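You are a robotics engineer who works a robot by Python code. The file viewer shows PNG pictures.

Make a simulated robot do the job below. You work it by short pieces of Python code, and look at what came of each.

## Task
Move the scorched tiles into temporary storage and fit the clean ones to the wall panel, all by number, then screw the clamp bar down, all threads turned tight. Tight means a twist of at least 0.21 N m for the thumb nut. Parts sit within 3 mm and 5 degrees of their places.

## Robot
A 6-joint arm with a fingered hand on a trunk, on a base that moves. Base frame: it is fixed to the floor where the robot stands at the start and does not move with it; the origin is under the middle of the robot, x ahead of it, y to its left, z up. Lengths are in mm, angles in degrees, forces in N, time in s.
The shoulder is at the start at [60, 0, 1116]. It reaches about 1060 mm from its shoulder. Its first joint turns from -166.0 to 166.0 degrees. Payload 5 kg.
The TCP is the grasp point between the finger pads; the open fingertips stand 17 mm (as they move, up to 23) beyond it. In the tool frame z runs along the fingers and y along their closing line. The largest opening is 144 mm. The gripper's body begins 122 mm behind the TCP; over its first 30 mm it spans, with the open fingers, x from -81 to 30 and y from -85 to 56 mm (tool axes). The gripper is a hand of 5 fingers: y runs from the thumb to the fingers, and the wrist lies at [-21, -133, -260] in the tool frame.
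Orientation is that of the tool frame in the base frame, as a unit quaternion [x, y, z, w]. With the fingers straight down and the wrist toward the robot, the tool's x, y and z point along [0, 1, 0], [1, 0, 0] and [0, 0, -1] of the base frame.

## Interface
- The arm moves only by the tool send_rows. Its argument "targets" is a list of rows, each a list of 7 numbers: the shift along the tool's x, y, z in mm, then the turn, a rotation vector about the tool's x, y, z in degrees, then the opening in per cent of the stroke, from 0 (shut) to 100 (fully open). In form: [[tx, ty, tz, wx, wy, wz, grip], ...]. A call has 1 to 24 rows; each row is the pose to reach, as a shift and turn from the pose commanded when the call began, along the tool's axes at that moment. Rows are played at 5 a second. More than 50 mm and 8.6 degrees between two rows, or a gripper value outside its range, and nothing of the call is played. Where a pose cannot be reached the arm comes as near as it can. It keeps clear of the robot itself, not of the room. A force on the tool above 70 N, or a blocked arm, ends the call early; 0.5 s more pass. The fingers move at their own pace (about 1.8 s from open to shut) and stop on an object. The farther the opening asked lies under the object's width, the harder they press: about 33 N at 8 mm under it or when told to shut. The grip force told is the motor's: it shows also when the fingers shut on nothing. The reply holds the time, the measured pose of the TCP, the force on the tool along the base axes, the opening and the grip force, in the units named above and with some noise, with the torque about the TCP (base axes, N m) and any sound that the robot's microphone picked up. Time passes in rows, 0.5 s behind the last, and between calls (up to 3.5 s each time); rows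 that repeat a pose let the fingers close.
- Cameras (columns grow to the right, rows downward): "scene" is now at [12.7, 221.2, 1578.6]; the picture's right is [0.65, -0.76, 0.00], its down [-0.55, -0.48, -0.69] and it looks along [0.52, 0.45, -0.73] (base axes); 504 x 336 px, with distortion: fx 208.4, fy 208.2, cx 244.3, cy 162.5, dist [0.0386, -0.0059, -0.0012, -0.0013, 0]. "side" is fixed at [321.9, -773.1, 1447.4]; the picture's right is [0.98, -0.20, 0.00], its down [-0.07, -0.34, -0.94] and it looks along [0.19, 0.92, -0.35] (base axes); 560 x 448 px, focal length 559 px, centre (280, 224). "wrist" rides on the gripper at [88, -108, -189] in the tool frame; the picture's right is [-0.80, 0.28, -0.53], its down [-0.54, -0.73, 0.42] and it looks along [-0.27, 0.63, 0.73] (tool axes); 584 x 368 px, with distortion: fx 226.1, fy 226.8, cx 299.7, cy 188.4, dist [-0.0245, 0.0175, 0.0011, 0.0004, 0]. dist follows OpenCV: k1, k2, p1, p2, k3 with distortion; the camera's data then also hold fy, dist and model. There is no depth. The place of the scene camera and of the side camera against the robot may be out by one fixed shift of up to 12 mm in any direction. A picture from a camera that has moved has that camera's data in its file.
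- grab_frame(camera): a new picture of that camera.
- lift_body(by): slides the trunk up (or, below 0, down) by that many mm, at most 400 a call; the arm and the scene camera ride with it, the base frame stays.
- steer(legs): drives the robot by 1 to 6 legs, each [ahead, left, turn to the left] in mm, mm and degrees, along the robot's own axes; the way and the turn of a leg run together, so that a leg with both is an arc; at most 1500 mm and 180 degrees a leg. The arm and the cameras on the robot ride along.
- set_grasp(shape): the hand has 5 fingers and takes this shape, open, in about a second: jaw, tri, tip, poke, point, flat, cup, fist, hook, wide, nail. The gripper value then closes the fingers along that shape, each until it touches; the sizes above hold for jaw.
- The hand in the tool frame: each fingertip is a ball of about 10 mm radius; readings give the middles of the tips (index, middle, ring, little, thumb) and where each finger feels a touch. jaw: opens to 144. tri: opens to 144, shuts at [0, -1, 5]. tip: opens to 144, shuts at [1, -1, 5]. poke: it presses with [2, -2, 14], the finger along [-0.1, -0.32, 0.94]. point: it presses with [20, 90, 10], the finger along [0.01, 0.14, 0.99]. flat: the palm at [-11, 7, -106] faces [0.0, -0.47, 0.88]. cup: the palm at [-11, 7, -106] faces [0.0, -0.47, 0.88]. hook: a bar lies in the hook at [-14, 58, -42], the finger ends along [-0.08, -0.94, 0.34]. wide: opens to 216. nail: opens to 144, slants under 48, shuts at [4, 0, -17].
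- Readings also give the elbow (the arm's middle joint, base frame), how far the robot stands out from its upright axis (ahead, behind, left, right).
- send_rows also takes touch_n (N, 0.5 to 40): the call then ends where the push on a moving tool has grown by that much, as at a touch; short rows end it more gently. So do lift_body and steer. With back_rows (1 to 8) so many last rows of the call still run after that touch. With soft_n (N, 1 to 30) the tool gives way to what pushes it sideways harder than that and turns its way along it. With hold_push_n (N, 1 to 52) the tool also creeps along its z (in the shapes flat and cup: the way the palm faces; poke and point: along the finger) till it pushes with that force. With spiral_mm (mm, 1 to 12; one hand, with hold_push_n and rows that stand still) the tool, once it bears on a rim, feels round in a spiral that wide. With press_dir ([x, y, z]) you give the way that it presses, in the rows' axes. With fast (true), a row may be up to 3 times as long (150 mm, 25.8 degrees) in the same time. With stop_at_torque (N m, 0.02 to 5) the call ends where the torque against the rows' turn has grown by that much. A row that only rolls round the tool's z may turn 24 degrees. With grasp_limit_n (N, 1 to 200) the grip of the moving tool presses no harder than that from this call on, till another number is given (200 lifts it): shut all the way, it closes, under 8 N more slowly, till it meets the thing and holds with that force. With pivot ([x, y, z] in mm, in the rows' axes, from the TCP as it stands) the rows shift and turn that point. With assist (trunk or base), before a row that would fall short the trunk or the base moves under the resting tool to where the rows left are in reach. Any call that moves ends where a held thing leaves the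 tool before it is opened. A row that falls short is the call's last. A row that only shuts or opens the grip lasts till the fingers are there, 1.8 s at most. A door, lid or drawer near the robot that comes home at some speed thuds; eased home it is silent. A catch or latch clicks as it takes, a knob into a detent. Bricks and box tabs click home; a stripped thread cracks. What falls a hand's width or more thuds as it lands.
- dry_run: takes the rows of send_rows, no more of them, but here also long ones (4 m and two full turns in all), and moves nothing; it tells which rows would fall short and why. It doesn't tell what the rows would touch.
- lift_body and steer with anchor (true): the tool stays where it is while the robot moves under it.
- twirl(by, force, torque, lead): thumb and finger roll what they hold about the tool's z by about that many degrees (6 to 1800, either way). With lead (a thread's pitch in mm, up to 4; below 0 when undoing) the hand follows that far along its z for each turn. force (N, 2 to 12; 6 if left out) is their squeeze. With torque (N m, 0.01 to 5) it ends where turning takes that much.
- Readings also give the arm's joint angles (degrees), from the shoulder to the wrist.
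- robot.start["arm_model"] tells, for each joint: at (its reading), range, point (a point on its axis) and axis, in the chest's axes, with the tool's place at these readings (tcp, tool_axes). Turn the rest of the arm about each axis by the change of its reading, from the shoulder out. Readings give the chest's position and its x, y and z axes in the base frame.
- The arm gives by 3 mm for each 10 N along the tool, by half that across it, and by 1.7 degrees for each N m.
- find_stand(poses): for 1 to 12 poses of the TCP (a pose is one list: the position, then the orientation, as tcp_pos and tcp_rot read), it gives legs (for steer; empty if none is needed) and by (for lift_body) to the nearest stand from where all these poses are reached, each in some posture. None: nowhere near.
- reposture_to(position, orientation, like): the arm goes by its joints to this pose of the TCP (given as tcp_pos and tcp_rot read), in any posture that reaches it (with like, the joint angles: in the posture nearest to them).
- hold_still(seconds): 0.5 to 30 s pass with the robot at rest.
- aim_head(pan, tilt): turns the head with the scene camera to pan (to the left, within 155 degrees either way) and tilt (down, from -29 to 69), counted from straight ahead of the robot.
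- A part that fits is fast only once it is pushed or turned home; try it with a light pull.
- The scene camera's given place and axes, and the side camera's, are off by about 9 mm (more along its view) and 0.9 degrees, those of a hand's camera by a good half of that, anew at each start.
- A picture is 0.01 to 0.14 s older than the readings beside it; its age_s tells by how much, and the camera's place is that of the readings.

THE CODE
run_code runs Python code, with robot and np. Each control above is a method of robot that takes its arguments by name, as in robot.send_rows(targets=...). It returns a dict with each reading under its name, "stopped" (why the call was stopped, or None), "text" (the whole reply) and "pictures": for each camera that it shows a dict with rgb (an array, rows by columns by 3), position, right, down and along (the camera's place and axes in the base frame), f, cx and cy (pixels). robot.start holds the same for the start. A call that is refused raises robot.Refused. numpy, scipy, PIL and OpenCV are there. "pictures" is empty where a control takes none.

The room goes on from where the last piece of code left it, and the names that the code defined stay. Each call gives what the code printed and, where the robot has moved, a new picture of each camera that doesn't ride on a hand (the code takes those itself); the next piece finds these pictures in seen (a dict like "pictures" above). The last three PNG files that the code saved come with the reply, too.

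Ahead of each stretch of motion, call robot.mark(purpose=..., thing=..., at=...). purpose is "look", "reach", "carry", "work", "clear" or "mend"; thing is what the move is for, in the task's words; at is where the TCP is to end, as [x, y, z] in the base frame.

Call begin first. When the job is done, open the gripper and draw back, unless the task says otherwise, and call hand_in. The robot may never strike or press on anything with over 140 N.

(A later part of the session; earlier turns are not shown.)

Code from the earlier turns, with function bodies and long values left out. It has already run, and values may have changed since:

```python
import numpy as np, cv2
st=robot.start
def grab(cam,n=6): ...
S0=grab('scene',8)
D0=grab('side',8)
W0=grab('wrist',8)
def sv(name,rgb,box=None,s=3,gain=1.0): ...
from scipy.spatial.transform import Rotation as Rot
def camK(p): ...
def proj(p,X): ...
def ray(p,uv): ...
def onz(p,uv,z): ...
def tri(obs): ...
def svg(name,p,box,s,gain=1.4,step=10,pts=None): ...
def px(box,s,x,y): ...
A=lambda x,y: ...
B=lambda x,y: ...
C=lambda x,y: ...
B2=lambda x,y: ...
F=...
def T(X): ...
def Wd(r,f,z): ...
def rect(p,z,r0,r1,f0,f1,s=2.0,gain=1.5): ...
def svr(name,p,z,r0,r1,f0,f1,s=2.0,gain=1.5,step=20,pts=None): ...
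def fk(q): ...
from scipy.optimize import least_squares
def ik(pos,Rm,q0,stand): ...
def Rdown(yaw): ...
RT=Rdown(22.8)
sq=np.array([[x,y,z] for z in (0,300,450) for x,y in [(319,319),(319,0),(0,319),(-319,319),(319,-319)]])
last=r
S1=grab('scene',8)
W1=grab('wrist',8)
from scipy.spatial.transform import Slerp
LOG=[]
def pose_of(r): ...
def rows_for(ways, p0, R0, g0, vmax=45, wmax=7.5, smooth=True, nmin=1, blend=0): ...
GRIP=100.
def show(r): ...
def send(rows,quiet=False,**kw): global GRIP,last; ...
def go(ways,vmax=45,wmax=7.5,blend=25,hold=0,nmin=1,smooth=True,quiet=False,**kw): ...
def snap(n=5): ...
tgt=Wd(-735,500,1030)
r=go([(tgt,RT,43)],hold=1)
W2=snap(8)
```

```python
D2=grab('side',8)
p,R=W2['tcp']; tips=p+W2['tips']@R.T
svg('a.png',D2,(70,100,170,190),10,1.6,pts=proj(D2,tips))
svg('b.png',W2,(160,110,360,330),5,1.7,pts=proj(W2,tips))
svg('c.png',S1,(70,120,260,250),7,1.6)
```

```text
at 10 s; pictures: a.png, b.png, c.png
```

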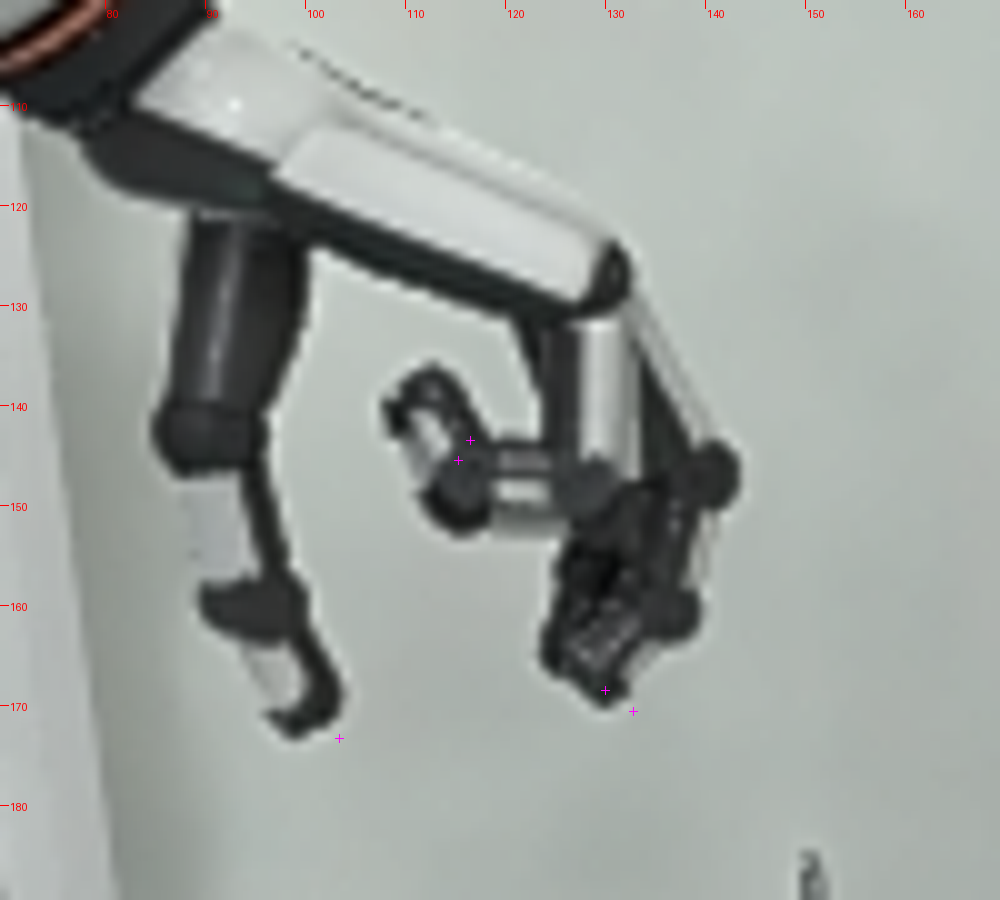

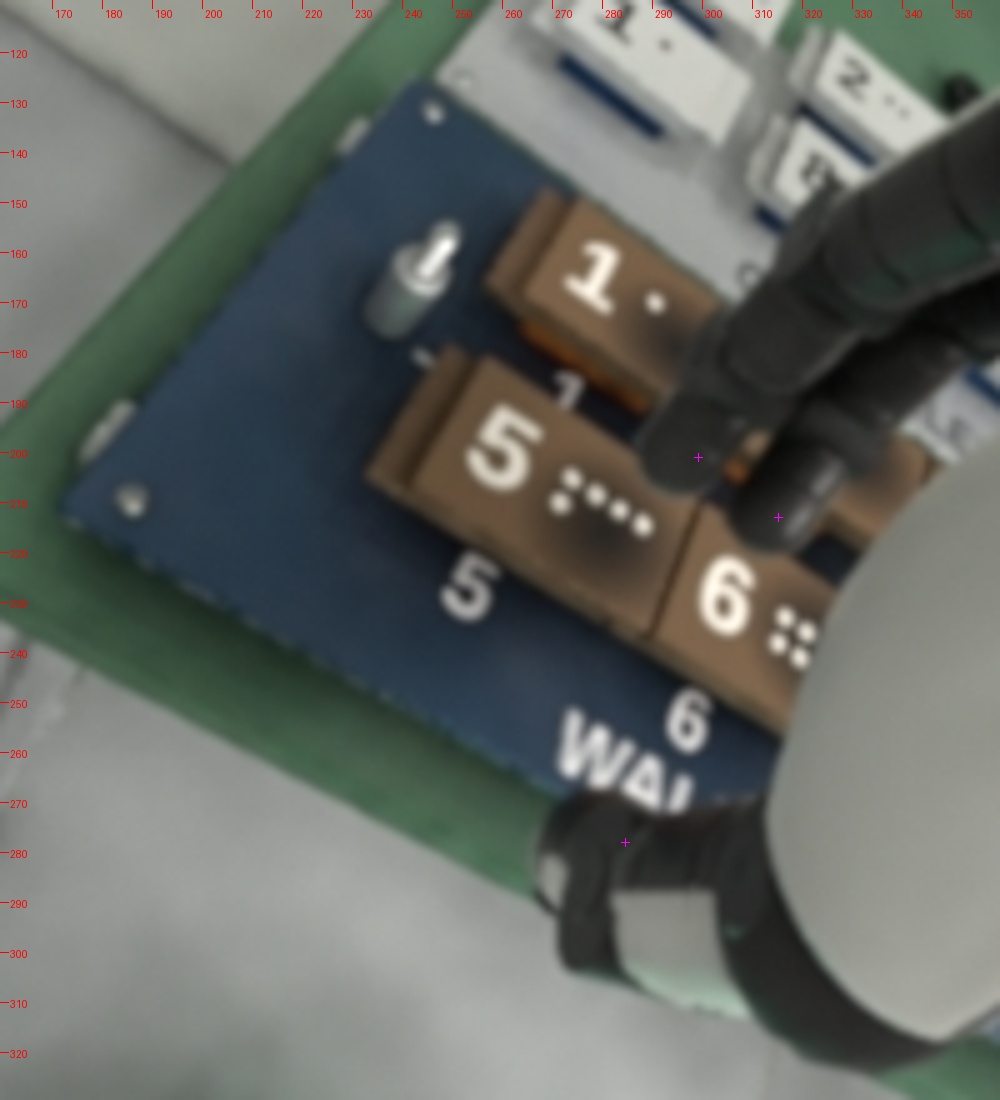

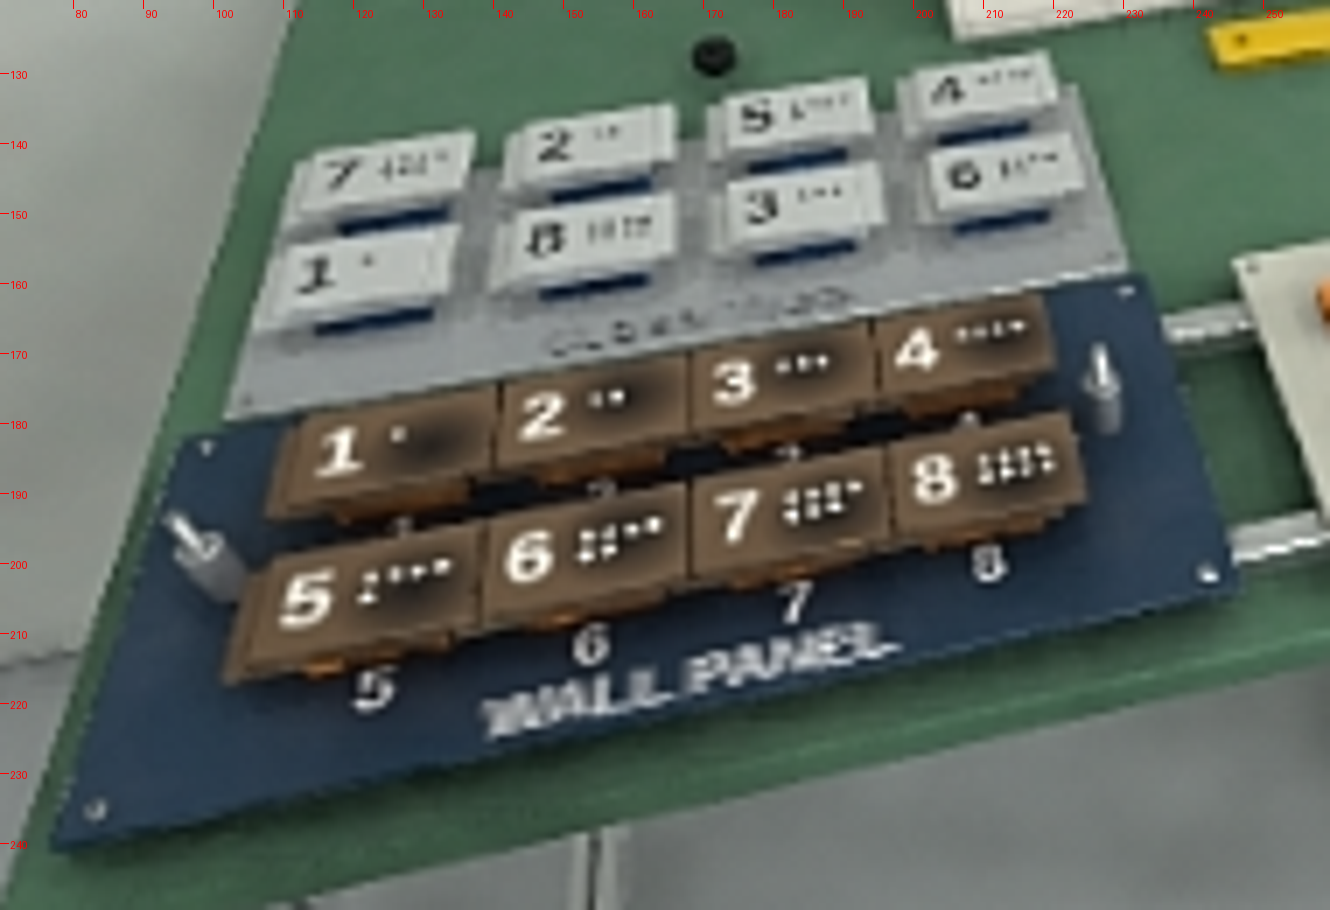

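```python
def cen(p,uv,sign=1,rad=2.2,it=4):
    g=np.asarray(p['rgb'],float).mean(2)*sign; u,v=uv
    for _ in range(it):
        uu,vv=np.meshgrid(np.arange(int(round(u))-5,int(round(u))+6),np.arange(int(round(v))-5,int(round(v))+6))
        uu=np.clip(uu,0,g.shape[1]-1); vv=np.clip(vv,0,g.shape[0]-1)
        d=np.hypot(uu-u,vv-v); pa=g[vv,uu]; m=np.clip(rad+.5-d,0,1)
        lo=np.percentile(pa[d<rad+1.5],40); w=np.clip(pa-lo,0,None)**2*m
        u=(w*uu).sum()/w.sum(); v=(w*vv).sum()/w.sum()
    return (u,v)
VIEWS={'S0':(S0,'scene'),'S1':(S1,'scene'),'D0':(D0,'side'),'W0':(W0,'wrist'),'W1':(W1,'wrist'),'W2':(W2,'wrist')}
OBS=[]
def add(view,box,s,d,auto=True):
    p=VIEWS[view][0]
    for k,xy in d.items():
        uv=px(box,s,*xy); sg=0.6
        if auto and (k[0]=='d' or k.startswith('p_')): uv=cen(p,uv,1,1.8 if view[0]!='W' else 2.2); sg=0.25 if view[0]=='W' else .35
        OBS.append((view,k,np.array(uv),sg))
add('S1',(70,120),7,dict(p_FL=(207,447),p_FR=(1127,291),p_NL=(96,810),p_NR=(1208,573),postL=(172,517),postR=(1101,350),st_FL=(1252,268),nutL=(714,55),barL=(1241,41),d1_1=(399,433),d2_1=(597,399),d2_2=(617,396),d3_1=(783,366),d3_3=(822,360),d5_1=(371,581),d5_2=(396,576),d5_3=(419,571),d5_4=(443,567),d5_5=(366,596),tr_NL=(247,401),tr_NR=(1113,257)))
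add('S1',(0,0),2.5,dict(st_NL=(660,492),nutR=(734,240),barR=(808,288),s6=(666,405),s3=(736,392),s8=(803,380),s1=(868,368),s4=(685,446),s7=(760,431),s2=(832,417)))
add('W2',(160,110),5,dict(p_FL=(434,112),p_NL=(132,500),postL=(447,232),d1_1=(656,302),d5_1=(572,479),d5_2=(597,495),d5_3=(620,509),d5_4=(643,524),d5_5=(561,504),tr_NL=(465,81),d6_1=(786,618),d6_5=(778,644),d6_6=(799,657)))
add('W2',(0,0),2.4,dict(p_NR=(971,805),st_NL=(1028,836)))
add('W0',(0,0),5,dict(d1_1=(198,105),d2_1=(519,247),d2_2=(549,259),d3_1=(768,353),d3_3=(818,371),d5_1=(66,238),d5_2=(112,254),d5_3=(157,271),d5_4=(199,286),d5_5=(48,256),d6_1=(433,375),d6_5=(424,394),d6_6=(459,406),p_FR=(1152,501),p_NR=(1108,775),st_FL=(1272,550),st_NL=(1248,815),postR=(1106,527),nutL=(838,30),tr_NR=(1151,469)))
add('W0',(220,0),6,dict(barL=(303,442),barR=(783,693),nutR=(682,468),s6=(313,758),s4=(311,891),s3=(507,836)))
add('W1',(0,0),2,dict(p_NL=(527,233),p_FL=(579,167)))
for k,(a,b) in F.items():
    if k[0] in 'tc': continue
    OBS.append(('S0',k,np.array(a),.6)); OBS.append(('D0',k,np.array(b),.6))
add('S0',(125,105),8,dict(p_FL=(315,309),d1_1=(412,356)))
add('D0',(105,170),6,dict(p_NR=(457,503),tr_NR=(945,425)),False)
FIX=[(D2,'side',W2['tcp'][0]+W2['tcp'][1]@W2['tips'][4],np.array(px((70,100),10,303,700)),1.0),
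     (W2,'wrist',W2['tcp'][0]+W2['tcp'][1]@W2['tips'][0],np.array(px((160,110),5,681,450)),2.0),
     (W2,'wrist',W2['tcp'][0]+W2['tcp'][1]@W2['tips'][1],np.array(px((160,110),5,770,511)),2.0)]
CAL={'wrist':np.zeros(6),'scene':np.zeros(6),'side':np.zeros(6)}
def corr(p,kind,cal=None,e=None):
    c=(CAL[kind] if cal is None else cal).copy()
    if e is not None: c=c+e
    K,d,R,pos=camK(p); q=dict(p)
    R2=Rot.from_rotvec(np.radians(c[3:])).as_matrix()@R
    q['position']=pos+R.T@c[:3]; q['right'],q['down'],q['along']=R2
    return q
def bundle(verbose=True):
    global PB
    names=sorted({o[1] for o in OBS}); names=[n for n in names if sum(o[1]==n for o in OBS)>=2]
    X0=np.array([tri([(corr(VIEWS[o[0]][0],VIEWS[o[0]][1]),o[2]) for o in OBS if o[1]==n])[0] for n in names])
    vs=list(VIEWS); kinds=['wrist','scene','side']
    groups=[[i for i,n in enumerate(names) if f(n)] for f in (lambda n:n[0]=='d',lambda n:n[:2]=='p_' or n[:3]=='st_',lambda n:n[0]=='s' and n[1].isdigit(),lambda n:n[:4]=='post',lambda n:n[:3]=='nut',lambda n:n[:3]=='bar',lambda n:n[:2]=='tr')]
    byv={v:[(names.index(o[1]),o[2],o[3]) for o in OBS if o[0]==v and o[1] in names] for v in vs}
    def un(x): return {k:x[6*i:6*i+6] for i,k in enumerate(kinds)}, x[18:18+6*len(vs)].reshape(-1,6), x[18+6*len(vs):].reshape(-1,3)
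    def res(x):
        cal,ev,X=un(x); out=[]
        for j,v in enumerate(vs):
            p,kind=VIEWS[v]; q=corr(p,kind,cal[kind],ev[j]); ob=byv[v]
            if ob: out.append(((proj(q,X[[o[0] for o in ob]])-np.array([o[1] for o in ob]))/np.array([o[2] for o in ob])[:,None]).ravel())
            out.append(ev[j]/(np.array([.4,.4,.4,.05,.05,.05]) if kind!='scene' else np.array([3,3,3,.15,.15,.15])))
        for p,kind,Xf,uv,sg in FIX: out.append((proj(corr(p,kind,cal[kind]),Xf)[0]-uv)/sg)
        out.append(cal['wrist']/np.array([3.5,3.5,5,.4,.4,.4])); out.append(cal['scene']/np.array([9,9,12,.6,.6,.6])); out.append(cal['side']/np.array([9,9,12,.6,.6,.6]))
        for g in groups:
            if len(g)>1: out.append((X[g,2]-X[g,2].mean())/.2)
        return np.concatenate(out)
    x0=np.r_[np.concatenate([CAL[k] for k in kinds]),np.zeros(6*len(vs)),X0.ravel()]
    s=least_squares(res,x0,loss='soft_l1',f_scale=1.5)
    cal,ev,X=un(s.x); CAL.update({k:v.copy() for k,v in cal.items()}); PB=dict(zip(names,X))
    sd=np.sqrt(np.diag(np.linalg.inv(s.jac.T@s.jac)))
    print('cost',s.cost,'n',len(s.fun),'max',np.abs(s.fun).max())
    for i,k in enumerate(kinds): print(k,np.round(cal[k],2).tolist(),np.round(sd[6*i:6*i+6],2).tolist())
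    if verbose:
        for j,v in enumerate(vs): print(v,np.round(ev[j],2).tolist())
        for i,n in enumerate(names): print(n,T(X[i]),sd[18+6*len(vs)+3*i:][:3])
bundle()
```

```text
cost 54.738356955379395 n 333 max 8.8189750380688
wrist [4.43, 0.87, 9.02, 0.51, 0.17, 0.62] [1.52, 1.48, 2.68, 0.16, 0.12, 0.11]
scene [-6.39, -4.72, -0.02, 0.07, 0.29, 0.62] [3.55, 3.61, 3.31, 0.23, 0.2, 0.17]
side [3.35, 2.32, 8.47, 0.39, -0.07, -0.37] [5.17, 4.95, 8.06, 0.2, 0.19, 0.18]
S0 [-0.38, -0.6, 0.73, 0.02, 0.05, -0.01]
S1 [-0.26, 0.1, -0.73, -0.01, -0.03, 0.04]
D0 [-0.01, 0.0, 0.0, 0.0, 0.01, -0.0]
W0 [-0.06, 0.19, -0.11, -0.01, 0.01, 0.05]
W1 [0.07, 0.24, 0.17, 0.08, -0.0, 0.01]
W2 [0.08, -0.41, -0.03, -0.05, -0.01, -0.05]
barL [-241.   958.5  859.2] [4.5 3.  3.6]
barR [168.3 958.1 859.2] [5.6 3.5 3.6]
d1_1 [-734.8  678.   911.8] [2.6 1.8 2.7]
d2_1 [-644.8  677.4  911.9] [2.6 1.9 2.7]
d2_2 [-635.2  677.1  911.9] [2.6 1.9 2.7]
d3_1 [-555.3  676.7  911.9] [2.7 1.9 2.7]
d3_3 [-536.2  676.6  911.9] [2.7 1.9 2.7]
d5_1 [-735.4  593.6  911.9] [2.4 1.7 2.7]
d5_2 [-725.7  593.6  911.9] [2.4 1.7 2.7]
d5_3 [-716.3  593.5  911.9] [2.4 1.7 2.7]
d5_4 [-706.8  593.5  911.9] [2.4 1.7 2.7]
d5_5 [-735.4  583.7  911.8] [2.3 1.7 2.7]
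d6_1 [-645.4  593.3  911.8] [2.4 1.7 2.7]
d6_5 [-645.4  583.2  911.9] [2.4 1.7 2.7]
d6_6 [-635.8  583.1  911.9] [2.4 1.7 2.7]
nutL [-596.2 1025.   858.9] [4.5 3.5 3.9]
nutR [  99.9 1178.9  858.8] [6.9 3.8 3.9]
p_FL [-840.   722.9  878.6] [2.7 2.2 2.7]
p_FR [-370.1  724.   878.6] [3.6 2.4 2.7]
p_NL [-840.5  527.   878.5] [2.2 1.7 2.7]
p_NR [-371.   524.9  878.6] [2.4 1.9 2.7]
postL [-811.5  631.8  932.5] [2.6 2.1 2.8]
postR [-401.3  630.4  932.5] [2.8 2.3 2.8]
s1 [113.1 672.3 889.4] [4.  3.2 2.8]
s2 [ -4.5 587.6 889.5] [3.3 2.9 2.8]
s3 [-122.6  672.3  889.4] [3.4 2.6 2.8]
s4 [-240.2  588.3  889.5] [2.8 2.3 2.8]
s5 [113.6 587.3 889.5] [3.6 3.2 2.8]
s6 [-240.2  672.6  889.4] [3.1 2.5 2.8]
s7 [-122.   587.8  889.5] [3.1 2.7 2.8]
s8 [ -4.6 672.7 889.4] [3.7 3.  2.8]
st_FL [-297.2  721.7  878.5] [3.2 2.5 2.7]
st_FR [172.1 720.7 878.5] [4.4 3.6 2.7]
st_NL [-297.3  526.7  878.5] [2.5 2.1 2.7]
st_NR [171.1 525.7 878.6] [3.5 3.4 2.7]
tr_NL [-839.6  770.   857.2] [3.5 2.7 3.3]
tr_NR [-370.8  769.1  857.2] [3.5 2.7 3.3]
at 10 s; pictures: none, as the robot has not moved
```

```python
r=go([(Wd(-741,673,975),RT,43)],hold=1)
W3=snap(8); D3=grab('side',8)
p,R=W3['tcp']; tips=p+W3['tips']@R.T
q=corr(W3,'wrist')
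svg('a.png',W3,(130,100,380,368),4,1.7,pts=np.r_[proj(q,tips),proj(q,np.array(list(PB.values())))])
svg('b.png',D3,(110,130,230,230),10,1.6,pts=proj(corr(D3,'side'),tips))
svr('c.png',q,912,-860,-620,520,780,4,1.7)
```

```text
t 12.2 T [-739.7  674.8  975.3] rot [0.06, -0.1, 0.04] F [ 0.6 -0.4 -0.1] M [-0.03, 0.02, 0.02] w 62.1 gf 0.1 stop None
    ["joints allow a turn about the tool's z of: [80.0, -150.0]"]
at 12 s; pictures: scene, side, a.png, b.png, c.png
```

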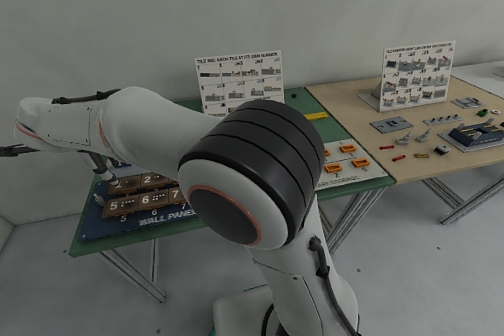

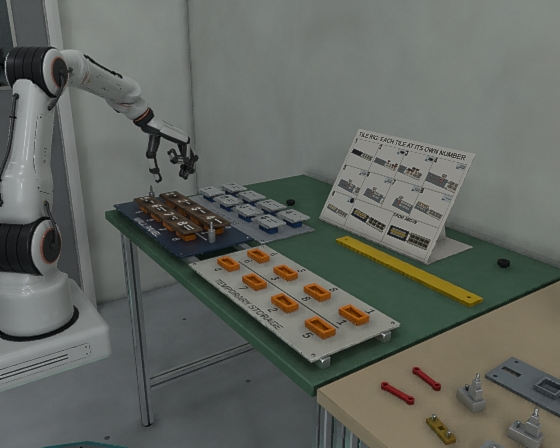

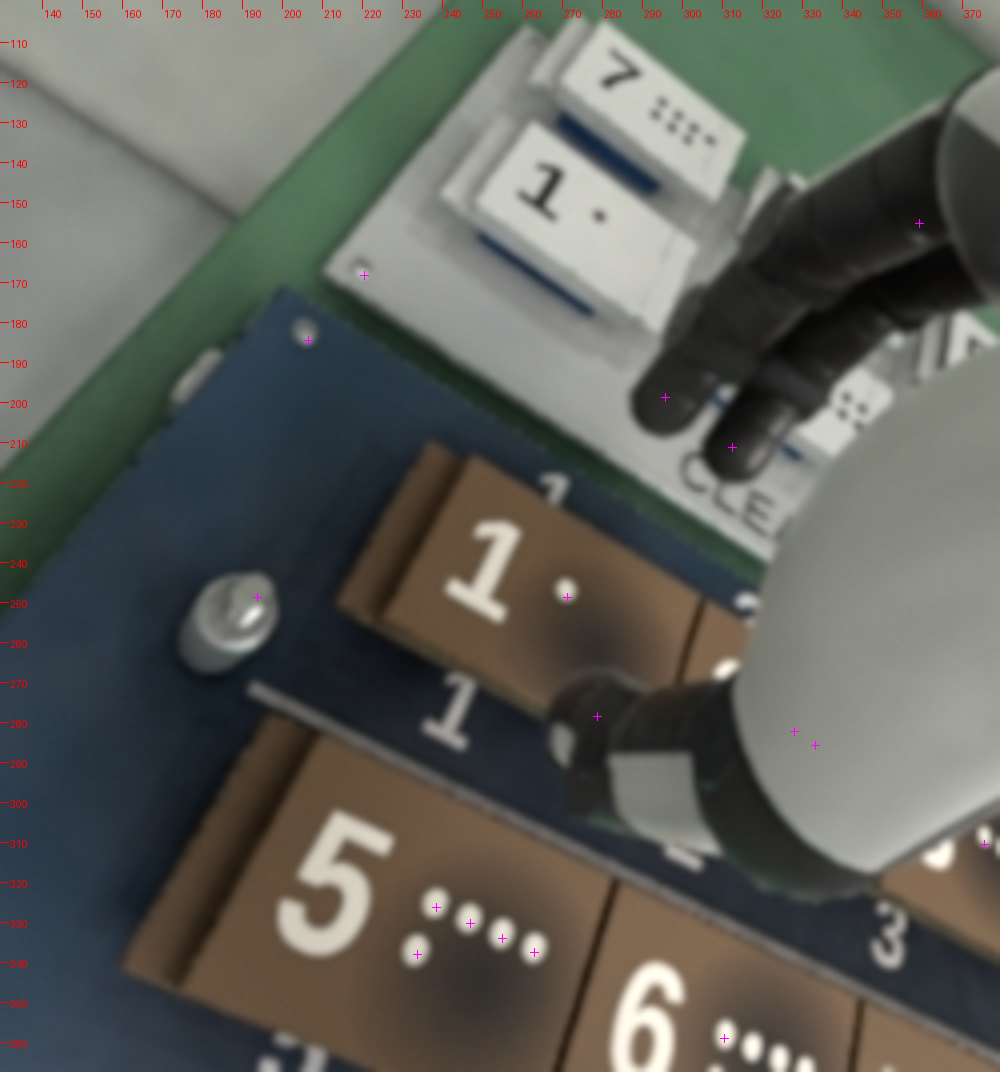

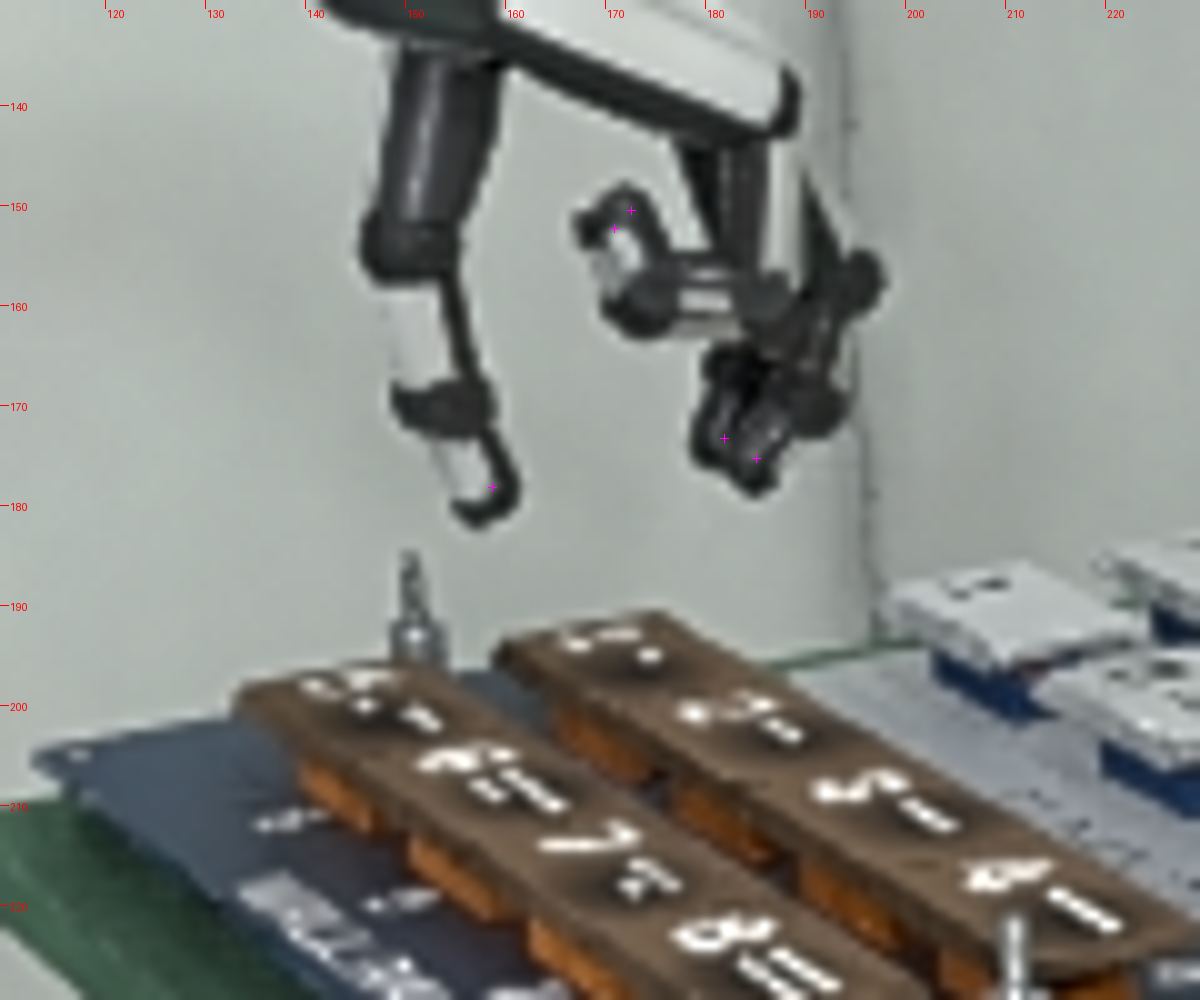

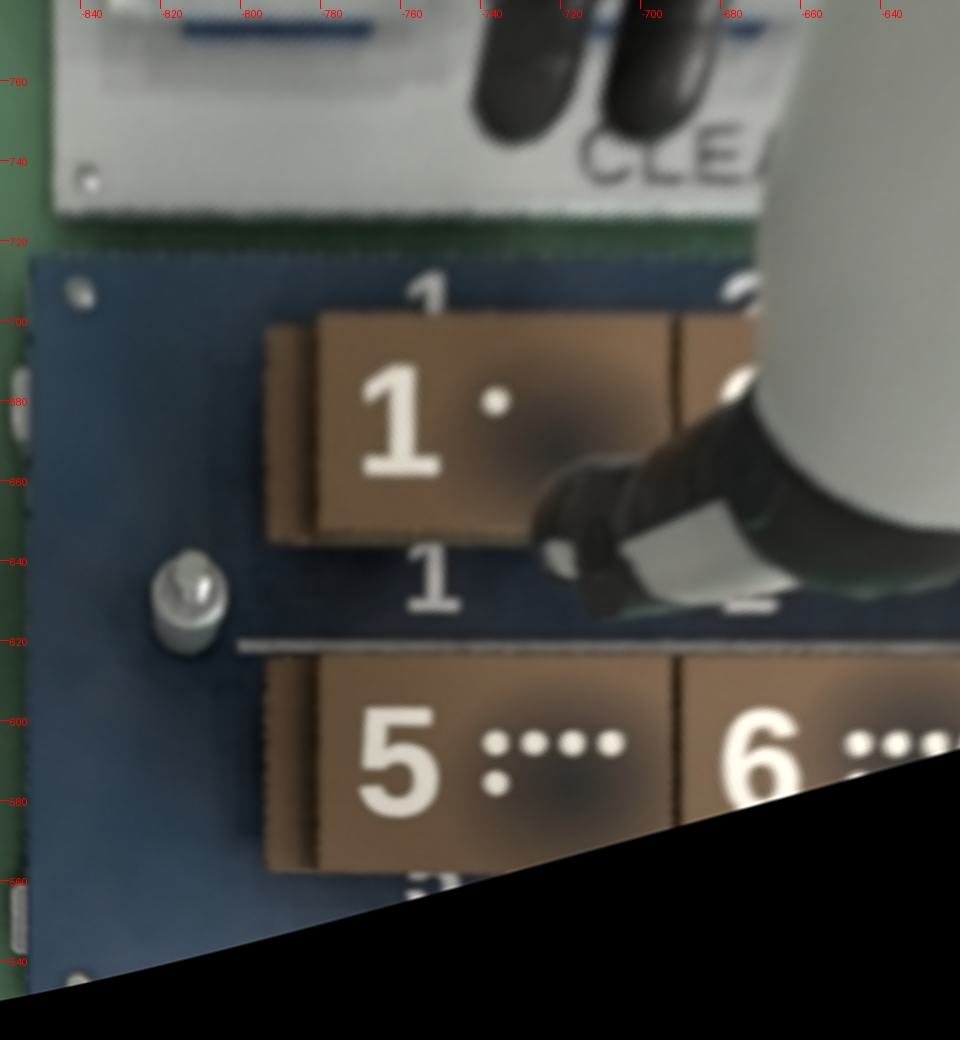

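```python
VIEWS['W3']=(W3,'wrist')
add('W3',(130,100),4,dict(p_FL=(304,332),d1_1=(566,590),d5_1=(436,903),d5_2=(469,917),d5_3=(501,932),d5_4=(534,947),d5_5=(415,950),tr_NL=(361,268),d6_1=(724,1034),postL=(256,590)))
tp3=W3['tcp'][0]+W3['tips']@W3['tcp'][1].T
FIX=FIX[:1]+[(W3,'wrist',tp3[0],np.array(px((130,100),4,666,401)),.8),(W3,'wrist',tp3[1],np.array(px((130,100),4,738,450)),.8),(W3,'wrist',tp3[4],np.array(px((130,100),4,592,712)),1.2),
 (D3,'side',tp3[4],np.array(px((110,130),10,485,487)),.7),(D3,'side',tp3[1],np.array(px((110,130),10,755,463)),.7)]
for o in OBS:
    if o[1] in PB:
        e=proj(corr(*VIEWS[o[0]]),PB[o[1]])[0]-o[2]
        if np.linalg.norm(e)>1.2: print(o[0],o[1],e)
bundle()
```

```text
W0 p_FR [-0.6  2.3]
W1 p_FL [-1.  2.]
D0 p_FR [ 1.1 -0.4]
W3 p_FL [0.5 1.1]
W3 d1_1 [0.3 1.9]
W3 d5_2 [0.3 1.2]
W3 d5_3 [0.1 1.3]
W3 tr_NL [0.9 1.8]
W3 postL [0.3 1.8]
cost 61.59570988577441 n 365 max 8.912381789491747
wrist [4.16, 1.26, 8.47, 0.31, 0.16, 0.62] [0.81, 0.84, 1.82, 0.13, 0.1, 0.08]
scene [-6.68, -4.87, -0.79, -0.05, 0.33, 0.71] [3.33, 3.44, 2.91, 0.22, 0.19, 0.16]
side [5.55, 1.24, 5.38, 0.39, -0.06, -0.24] [5.01, 4.76, 6.87, 0.18, 0.17, 0.17]
S0 [-0.08, -0.65, 0.6, 0.02, 0.03, 0.0]
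S1 [-0.59, 0.14, -0.65, -0.02, -0.01, 0.03]
D0 [-0.02, -0.02, -0.01, -0.01, 0.02, -0.0]
W0 [-0.06, 0.14, -0.08, -0.01, 0.01, 0.04]
W1 [0.06, 0.29, 0.19, 0.11, 0.0, 0.01]
W2 [0.04, -0.94, -0.21, -0.08, -0.01, -0.03]
W3 [0.03, 0.18, 0.15, 0.01, -0.01, -0.02]
barL [-241.9  962.1  860.1] [3.4 2.1 2.5]
barR [168.6 962.6 860.1] [4.4 2.4 2.5]
d1_1 [-736.4  679.5  912.6] [1.4 0.8 1.7]
d2_1 [-646.1  678.8  912.7] [1.6 1.  1.7]
d2_2 [-636.6  678.5  912.7] [1.6 1.  1.7]
d3_1 [-556.5  678.3  912.7] [1.7 1.1 1.7]
d3_3 [-537.4  678.2  912.7] [1.7 1.1 1.7]
d5_1 [-736.6  594.4  912.7] [1.3 0.8 1.7]
d5_2 [-727.   594.5  912.7] [1.3 0.8 1.7]
d5_3 [-717.5  594.4  912.7] [1.3 0.8 1.7]
d5_4 [-708.   594.4  912.7] [1.3 0.8 1.7]
d5_5 [-736.6  584.5  912.7] [1.3 0.8 1.7]
d6_1 [-646.4  594.3  912.7] [1.3 0.9 1.7]
d6_5 [-646.6  584.2  912.7] [1.4 0.9 1.7]
d6_6 [-637.   584.1  912.7] [1.4 0.9 1.7]
nutL [-598.2 1028.3  860. ] [3.3 2.6 2.8]
nutR [  99.7 1184.3  860. ] [5.5 2.7 2.8]
p_FL [-841.7  724.   879. ] [1.4 1.  1.8]
p_FR [-371.1  726.7  878.9] [2.8 1.7 1.8]
p_NL [-841.6  527.8  878.9] [1.3 0.9 1.8]
p_NR [-371.8  526.7  878.9] [1.5 1.1 1.8]
postL [-812.8  632.9  933. ] [1.4 0.9 1.9]
postR [-402.1  632.4  933. ] [1.9 1.5 1.9]
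s1 [113.5 675.5 889.9] [3.2 2.3 1.9]
s2 [ -4.4 590.2 889.9] [2.6 2.1 1.9]
s3 [-122.9  675.1  889.9] [2.5 1.8 1.9]
s4 [-240.6  590.5  889.9] [2.1 1.6 1.9]
s5 [114.  590.2 889.9] [3.  2.4 1.9]
s6 [-240.8  675.2  889.9] [2.3 1.7 1.9]
s7 [-122.1  590.2  889.9] [2.4 2.  1.9]
s8 [ -4.6 675.8 889.9] [2.9 2.2 1.9]
st_FL [-298.   724.5  878.9] [2.3 1.7 1.8]
st_FR [172.5 724.4 878.9] [3.5 2.7 1.8]
st_NL [-297.9  528.7  878.9] [1.8 1.4 1.8]
st_NR [171.8 528.5 878.9] [2.9 2.6 1.8]
tr_NL [-842.3  772.2  857.5] [2.  1.4 2.4]
tr_NR [-371.8  772.   857.5] [2.5 1.9 2.4]
at 12 s; pictures: none, as the robot has not moved
```

```python
r=go([(Wd(-742,674.8,950),RT,43),(Wd(-742,674.8,911.7),RT,43)],vmax=12,touch_n=4,blend=0)
print(r['fingertips'])
W4=snap(6); D4=grab('side',6)
p,R=W4['tcp']; tips=p+W4['tips']@R.T
q=corr(W4,'wrist')
svg('a.png',W4,(150,130,400,368),4,1.7,pts=np.r_[proj(q,tips),proj(q,np.array(list(PB.values())))])
svg('b.png',D4,(110,140,230,240),10,1.6,pts=proj(corr(D4,'side'),tips))
```

```text
t 15.1 T [-743.4  672.4  911.7] rot [-0.03, -0.16, 0.04] F [-0.1 -0.7  0.5] M [-0.01, 0.02, 0.01] w 62.1 gf 0.0 stop None
    ["joints allow a turn about the tool's z of: [90.0, -30.0]"]
[[11.7, 41.4, 4.9], [-12.7, 40.8, 6.0], [-34.9, -10.2, -78.8], [-52.5, -11.9, -87.8], [-1.1, -42.1, 4.1]]
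at 15 s; pictures: scene, side, a.png, b.png
```

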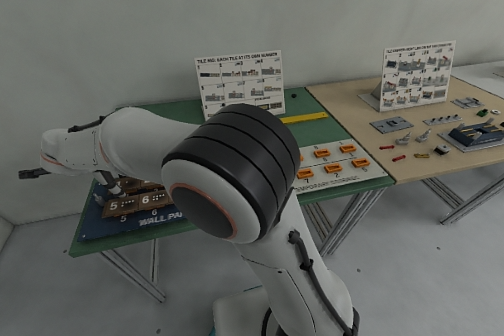

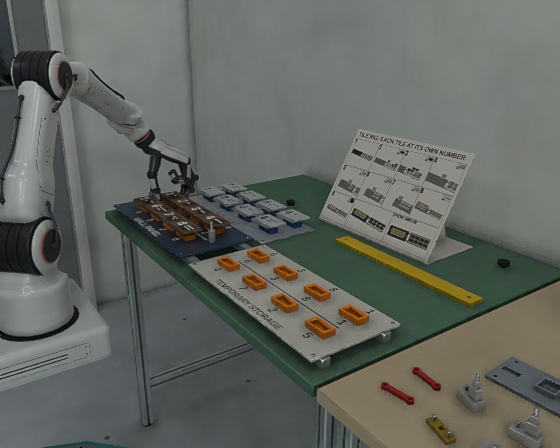

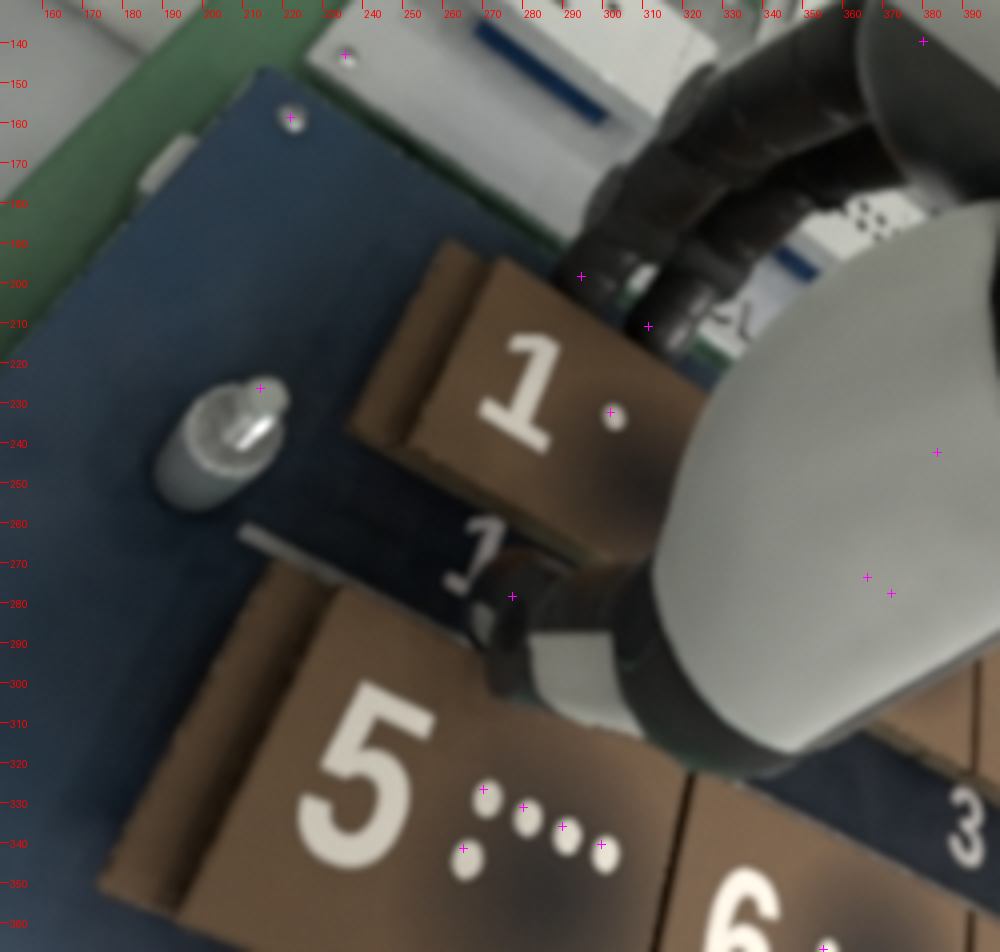

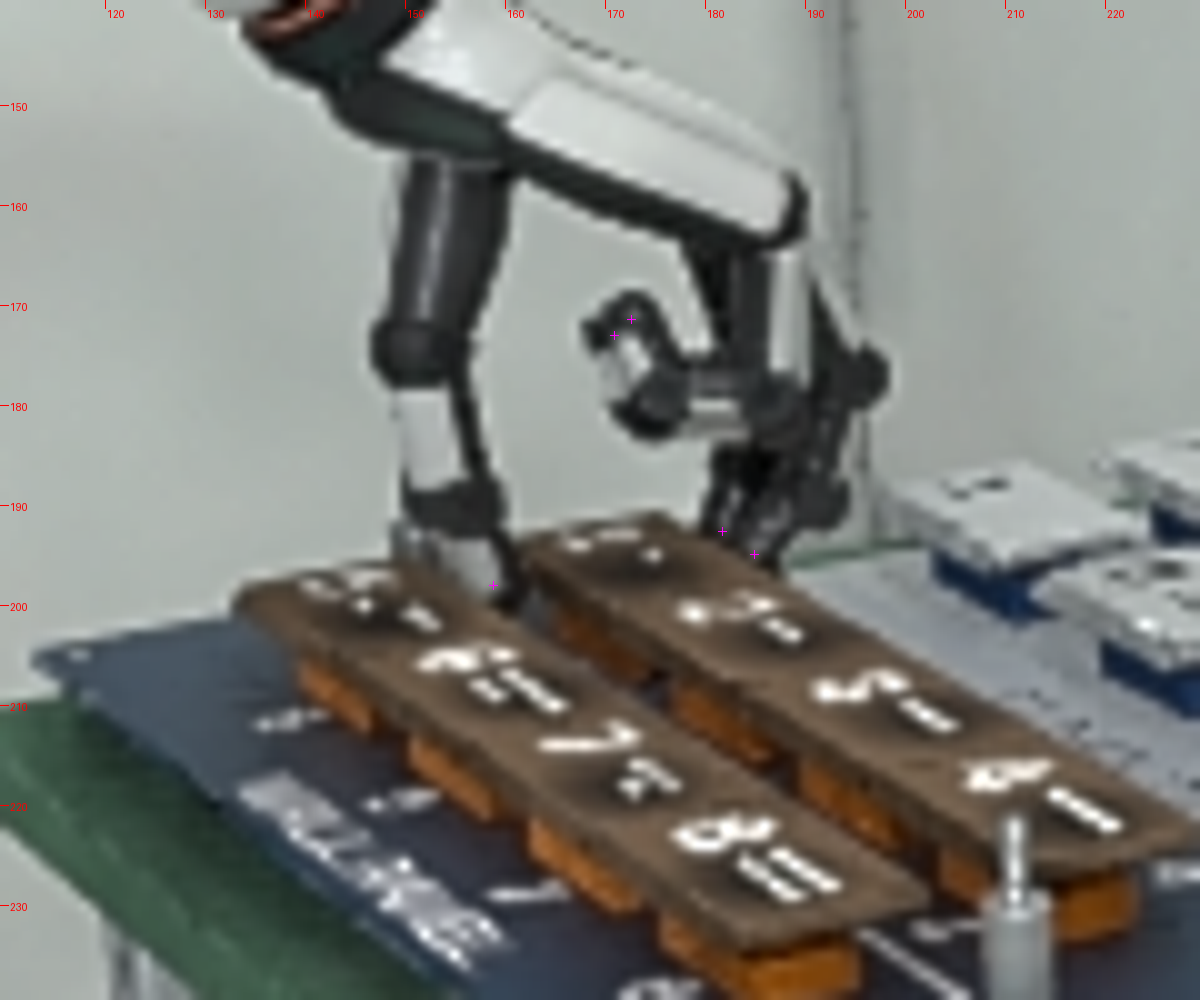

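```python
VIEWS['W4']=(W4,'wrist')
add('W4',(150,130),4,dict(p_FL=(292,119),d1_1=(614,417),d5_1=(487,799),d5_2=(528,818),d5_3=(567,837),d5_4=(605,854),d5_5=(467,859),tr_NL=(346,57),postL=(267,394)))
OBS=[o for o in OBS if not (o[0]=='W0' and o[1]=='p_FR') and not (o[0]=='W1' and o[1]=='p_FL')]
import inspect
EVS=np.array([1.2,1.2,1.2,.06,.06,.06])
EV={}
def bundle(verbose=True):
    global PB
    names=sorted({o[1] for o in OBS}); names=[n for n in names if sum(o[1]==n for o in OBS)>=2]
    X0=np.array([tri([(corr(VIEWS[o[0]][0],VIEWS[o[0]][1]),o[2]) for o in OBS if o[1]==n])[0] for n in names])
    vs=list(VIEWS); kinds=['wrist','scene','side']
    groups=[[i for i,n in enumerate(names) if f(n)] for f in (lambda n:n[0]=='d',lambda n:n[:2]=='p_' or n[:3]=='st_',lambda n:n[0]=='s' and n[1].isdigit(),lambda n:n[:4]=='post',lambda n:n[:3]=='nut',lambda n:n[:3]=='bar',lambda n:n[:2]=='tr',lambda n:n[0]=='c')]
    byv={v:[(names.index(o[1]),o[2],o[3]) for o in OBS if o[0]==v and o[1] in names] for v in vs}
    def un(x): return {k:x[6*i:6*i+6] for i,k in enumerate(kinds)}, x[18:18+6*len(vs)].reshape(-1,6), x[18+6*len(vs):].reshape(-1,3)
    def res(x):
        cal,ev,X=un(x); out=[]
        for j,v in enumerate(vs):
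            p,kind=VIEWS[v]; q=corr(p,kind,cal[kind],ev[j]); ob=byv[v]
            if ob: out.append(((proj(q,X[[o[0] for o in ob]])-np.array([o[1] for o in ob]))/np.array([o[2] for o in ob])[:,None]).ravel())
            out.append(ev[j]/(EVS if kind!='scene' else np.array([3,3,3,.15,.15,.15])))
        for p,kind,Xf,uv,sg in FIX: out.append((proj(corr(p,kind,cal[kind]),Xf)[0]-uv)/sg)
        out.append(cal['wrist']/np.array([3.5,3.5,5,.4,.4,.4])); out.append(cal['scene']/np.array([9,9,12,.6,.6,.6])); out.append(cal['side']/np.array([9,9,12,.6,.6,.6]))
        for g in groups:
            if len(g)>1: out.append((X[g,2]-X[g,2].mean())/.2)
        return np.concatenate(out)
    x0=np.r_[np.concatenate([CAL[k] for k in kinds]),np.zeros(6*len(vs)),X0.ravel()]
    s=least_squares(res,x0,loss='soft_l1',f_scale=1.5)
    cal,ev,X=un(s.x); CAL.update({k:v.copy() for k,v in cal.items()}); PB=dict(zip(names,X))
    sd=np.sqrt(np.diag(np.linalg.inv(s.jac.T@s.jac)))
    print('cost',s.cost,'n',len(s.fun),'max',np.abs(s.fun).max())
    for i,k in enumerate(kinds): print(k,np.round(cal[k],2).tolist(),np.round(sd[6*i:6*i+6],2).tolist())
    for j,v in enumerate(vs):
        EV[v]=ev[j].copy(); R=camK(VIEWS[v][0])[2]; print(v,'true-reported',T(R.T@ev[j][:3]),np.round(ev[j][3:],2).tolist())
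    if verbose:
        for i,n in enumerate(names): print(n,T(X[i]),sd[18+6*len(vs)+3*i:][:3])
bundle()
for i in range(4):
    w=robot.grab_frame(camera='wrist')['pictures']['wrist']; print(w['position'],np.round(w['along'],4).tolist())
for w in (W0,W1,W2,W3,W4):
    p,R=w['tcp']; print(R.T@(w['position']-p))
```

```text
cost 24.926803787795492 n 385 max 1.7002148419768304
wrist [3.54, 1.95, 8.2, 0.14, 0.0, 0.52] [0.87, 0.89, 2.19, 0.14, 0.13, 0.13]
scene [-7.95, -3.86, -1.16, -0.14, 0.25, 0.68] [3.53, 3.47, 3.29, 0.22, 0.2, 0.18]
side [3.45, 2.46, 5.21, 0.32, -0.14, -0.15] [5.46, 4.83, 7.29, 0.18, 0.18, 0.17]
S0 true-reported [-0.5  0.7 -0.1] [0.01, 0.03, 0.02]
S1 true-reported [-0.6 -0.4  0.4] [-0.02, -0.01, 0.01]
D0 true-reported [-0.2 -0.2  0.3] [-0.02, 0.02, -0.0]
W0 true-reported [-0.6 -1.3 -0.4] [0.0, 0.03, 0.04]
W1 true-reported [ 1.7 -0.4 -0.4] [0.03, -0.02, -0.0]
W2 true-reported [-0.6  0.7  0.7] [-0.01, -0.0, -0.02]
W3 true-reported [ 0.8 -0.2 -0.1] [0.01, -0.01, -0.02]
W4 true-reported [-0.8  1.3 -0.2] [-0.02, 0.01, 0.01]
barL [-241.6  961.5  862.1] [3.6 2.5 2.7]
barR [168.7 961.6 862.1] [4.8 3.  2.7]
d1_1 [-736.3  679.5  913.3] [1.7 1.1 2. ]
d2_1 [-646.2  678.9  913.4] [1.8 1.2 2. ]
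d2_2 [-636.6  678.7  913.4] [1.8 1.2 2. ]
d3_1 [-556.6  678.5  913.4] [1.9 1.3 2. ]
d3_3 [-537.4  678.5  913.4] [1.9 1.3 2. ]
d5_1 [-736.5  594.3  913.4] [1.6 1.  2. ]
d5_2 [-726.9  594.3  913.4] [1.6 1.  2. ]
d5_3 [-717.5  594.3  913.4] [1.6 1.  2. ]
d5_4 [-708.   594.3  913.4] [1.6 1.  2. ]
d5_5 [-736.5  584.6  913.4] [1.5 1.  2. ]
d6_1 [-646.5  594.2  913.4] [1.6 1.  2. ]
d6_5 [-646.6  584.1  913.4] [1.6 1.  2. ]
d6_6 [-637.   584.   913.4] [1.6 1.1 2. ]
nutL [-597.6 1027.6  862.4] [3.5 2.8 2.9]
nutR [ 100.  1183.3  862.4] [5.8 3.2 2.9]
p_FL [-841.1  724.2  879.4] [1.8 1.3 2. ]
p_FR [-372.1  722.8  879.4] [2.4 1.9 2. ]
p_NL [-841.5  528.2  879.4] [1.5 1.2 2. ]
p_NR [-371.9  526.5  879.4] [1.8 1.4 2. ]
postL [-812.5  633.   933.9] [1.6 1.2 2.1]
postR [-402.2  632.   934. ] [2.2 1.7 2.1]
s1 [113.3 674.8 890.8] [3.5 2.8 2.1]
s2 [ -4.6 589.6 890.8] [3.  2.5 2.1]
s3 [-122.9  674.7  890.8] [2.8 2.1 2.1]
s4 [-240.7  590.1  890.8] [2.4 1.9 2.1]
s5 [113.8 589.5 890.8] [3.3 2.8 2.1]
s6 [-240.9  674.9  890.8] [2.6 2.  2.1]
s7 [-122.3  589.7  890.8] [2.7 2.3 2.1]
s8 [ -4.8 675.2 890.8] [3.2 2.6 2.1]
st_FL [-298.1  724.5  879.4] [2.6 2.  2. ]
st_FR [172.  724.  879.4] [3.9 3.1 2. ]
st_NL [-298.1  528.4  879.4] [2.1 1.7 2. ]
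st_NR [171.4 527.8 879.4] [3.3 3.  2. ]
tr_NL [-842.   772.2  858.7] [2.2 1.6 2.6]
tr_NR [-371.7  771.8  858.7] [2.8 2.1 2.6]
[ 199.4  983.8 1099.2] [0.6821, -0.0056, -0.7313]
[ 199.4  983.8 1099.2] [0.6821, -0.0056, -0.7313]
[ 199.4  983.8 1099.2] [0.6821, -0.0056, -0.7313]
[ 199.4  983.8 1099.2] [0.6821, -0.0056, -0.7313]
[  86.7 -108.  -189.1]
[  87.8 -108.3 -189.3]
[  87.3 -108.  -187.7]
[  87.7 -108.1 -187.9]
[  85.8 -107.4 -187.7]
at 15 s; pictures: none, as the robot has not moved
```

```python
r=send([[0,0,0,0,0,0,25]]*2,grasp_limit_n=16); print(r['fingertips']); 
W5=snap(4)
robot.mark(purpose='carry',thing='scorched tile 1',at=list(Wd(113,675,913)))
r=send([[0,0,-z,0,0,0,25] for z in (2,5,9,14,22,32,42)],touch_n=14); print(r['fingertips'])
W6=snap(6); D6=grab('side',6)
svg('a.png',W5,(150,130,400,368),4,1.7)
svg('b.png',W6,(150,130,400,368),4,1.7)
svg('c.png',D6,(110,140,230,240),10,1.6)
```

```text
t 16.4 T [-743.6  672.8  911.7] rot [0.22, -0.13, 0.04] F [ 0.2  2.7 -0.1] M [0.08, -0.04, 0.01] w 51.9 gf 15.8 stop None
    ['mean force: [1.79, 0.75, 0.45]', 'touch: [[12.1, 28.8, 4.9], [-11.5, 29.5, 4.8], -, -, [0.3, -26.3, 4.7]]', "joints allow a turn about the tool's z of: [90.0, -30.0]"]
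[[12.0, 35.8, 4.4], [-12.7, 35.8, 3.9], [-35.4, -9.1, -88.8], [-50.0, -8.9, -96.2], [-0.7, -34.6, 3.4]]
t 18.7 T [-743.8  673.3  953.4] rot [0.06, -0.1, 0.04] F [-0.2 -0.8 -0.2] M [-0.0, -0.03, 0.0] w 51.1 gf 15.8 stop None
    ['touch: [[12.5, 27.7, 4.5], [-13.0, 27.6, 5.4], -, -, [-0.2, -27.2, 3.3]]', "joints allow a turn about the tool's z of: [80.0, -150.0]"]
[[12.0, 35.8, 4.4], [-13.3, 36.3, 6.6], [-35.5, -5.2, -93.3], [-53.5, -6.6, -100.0], [-0.7, -34.6, 3.4]]
at 19 s; pictures: scene, side, a.png, b.png, c.png
```

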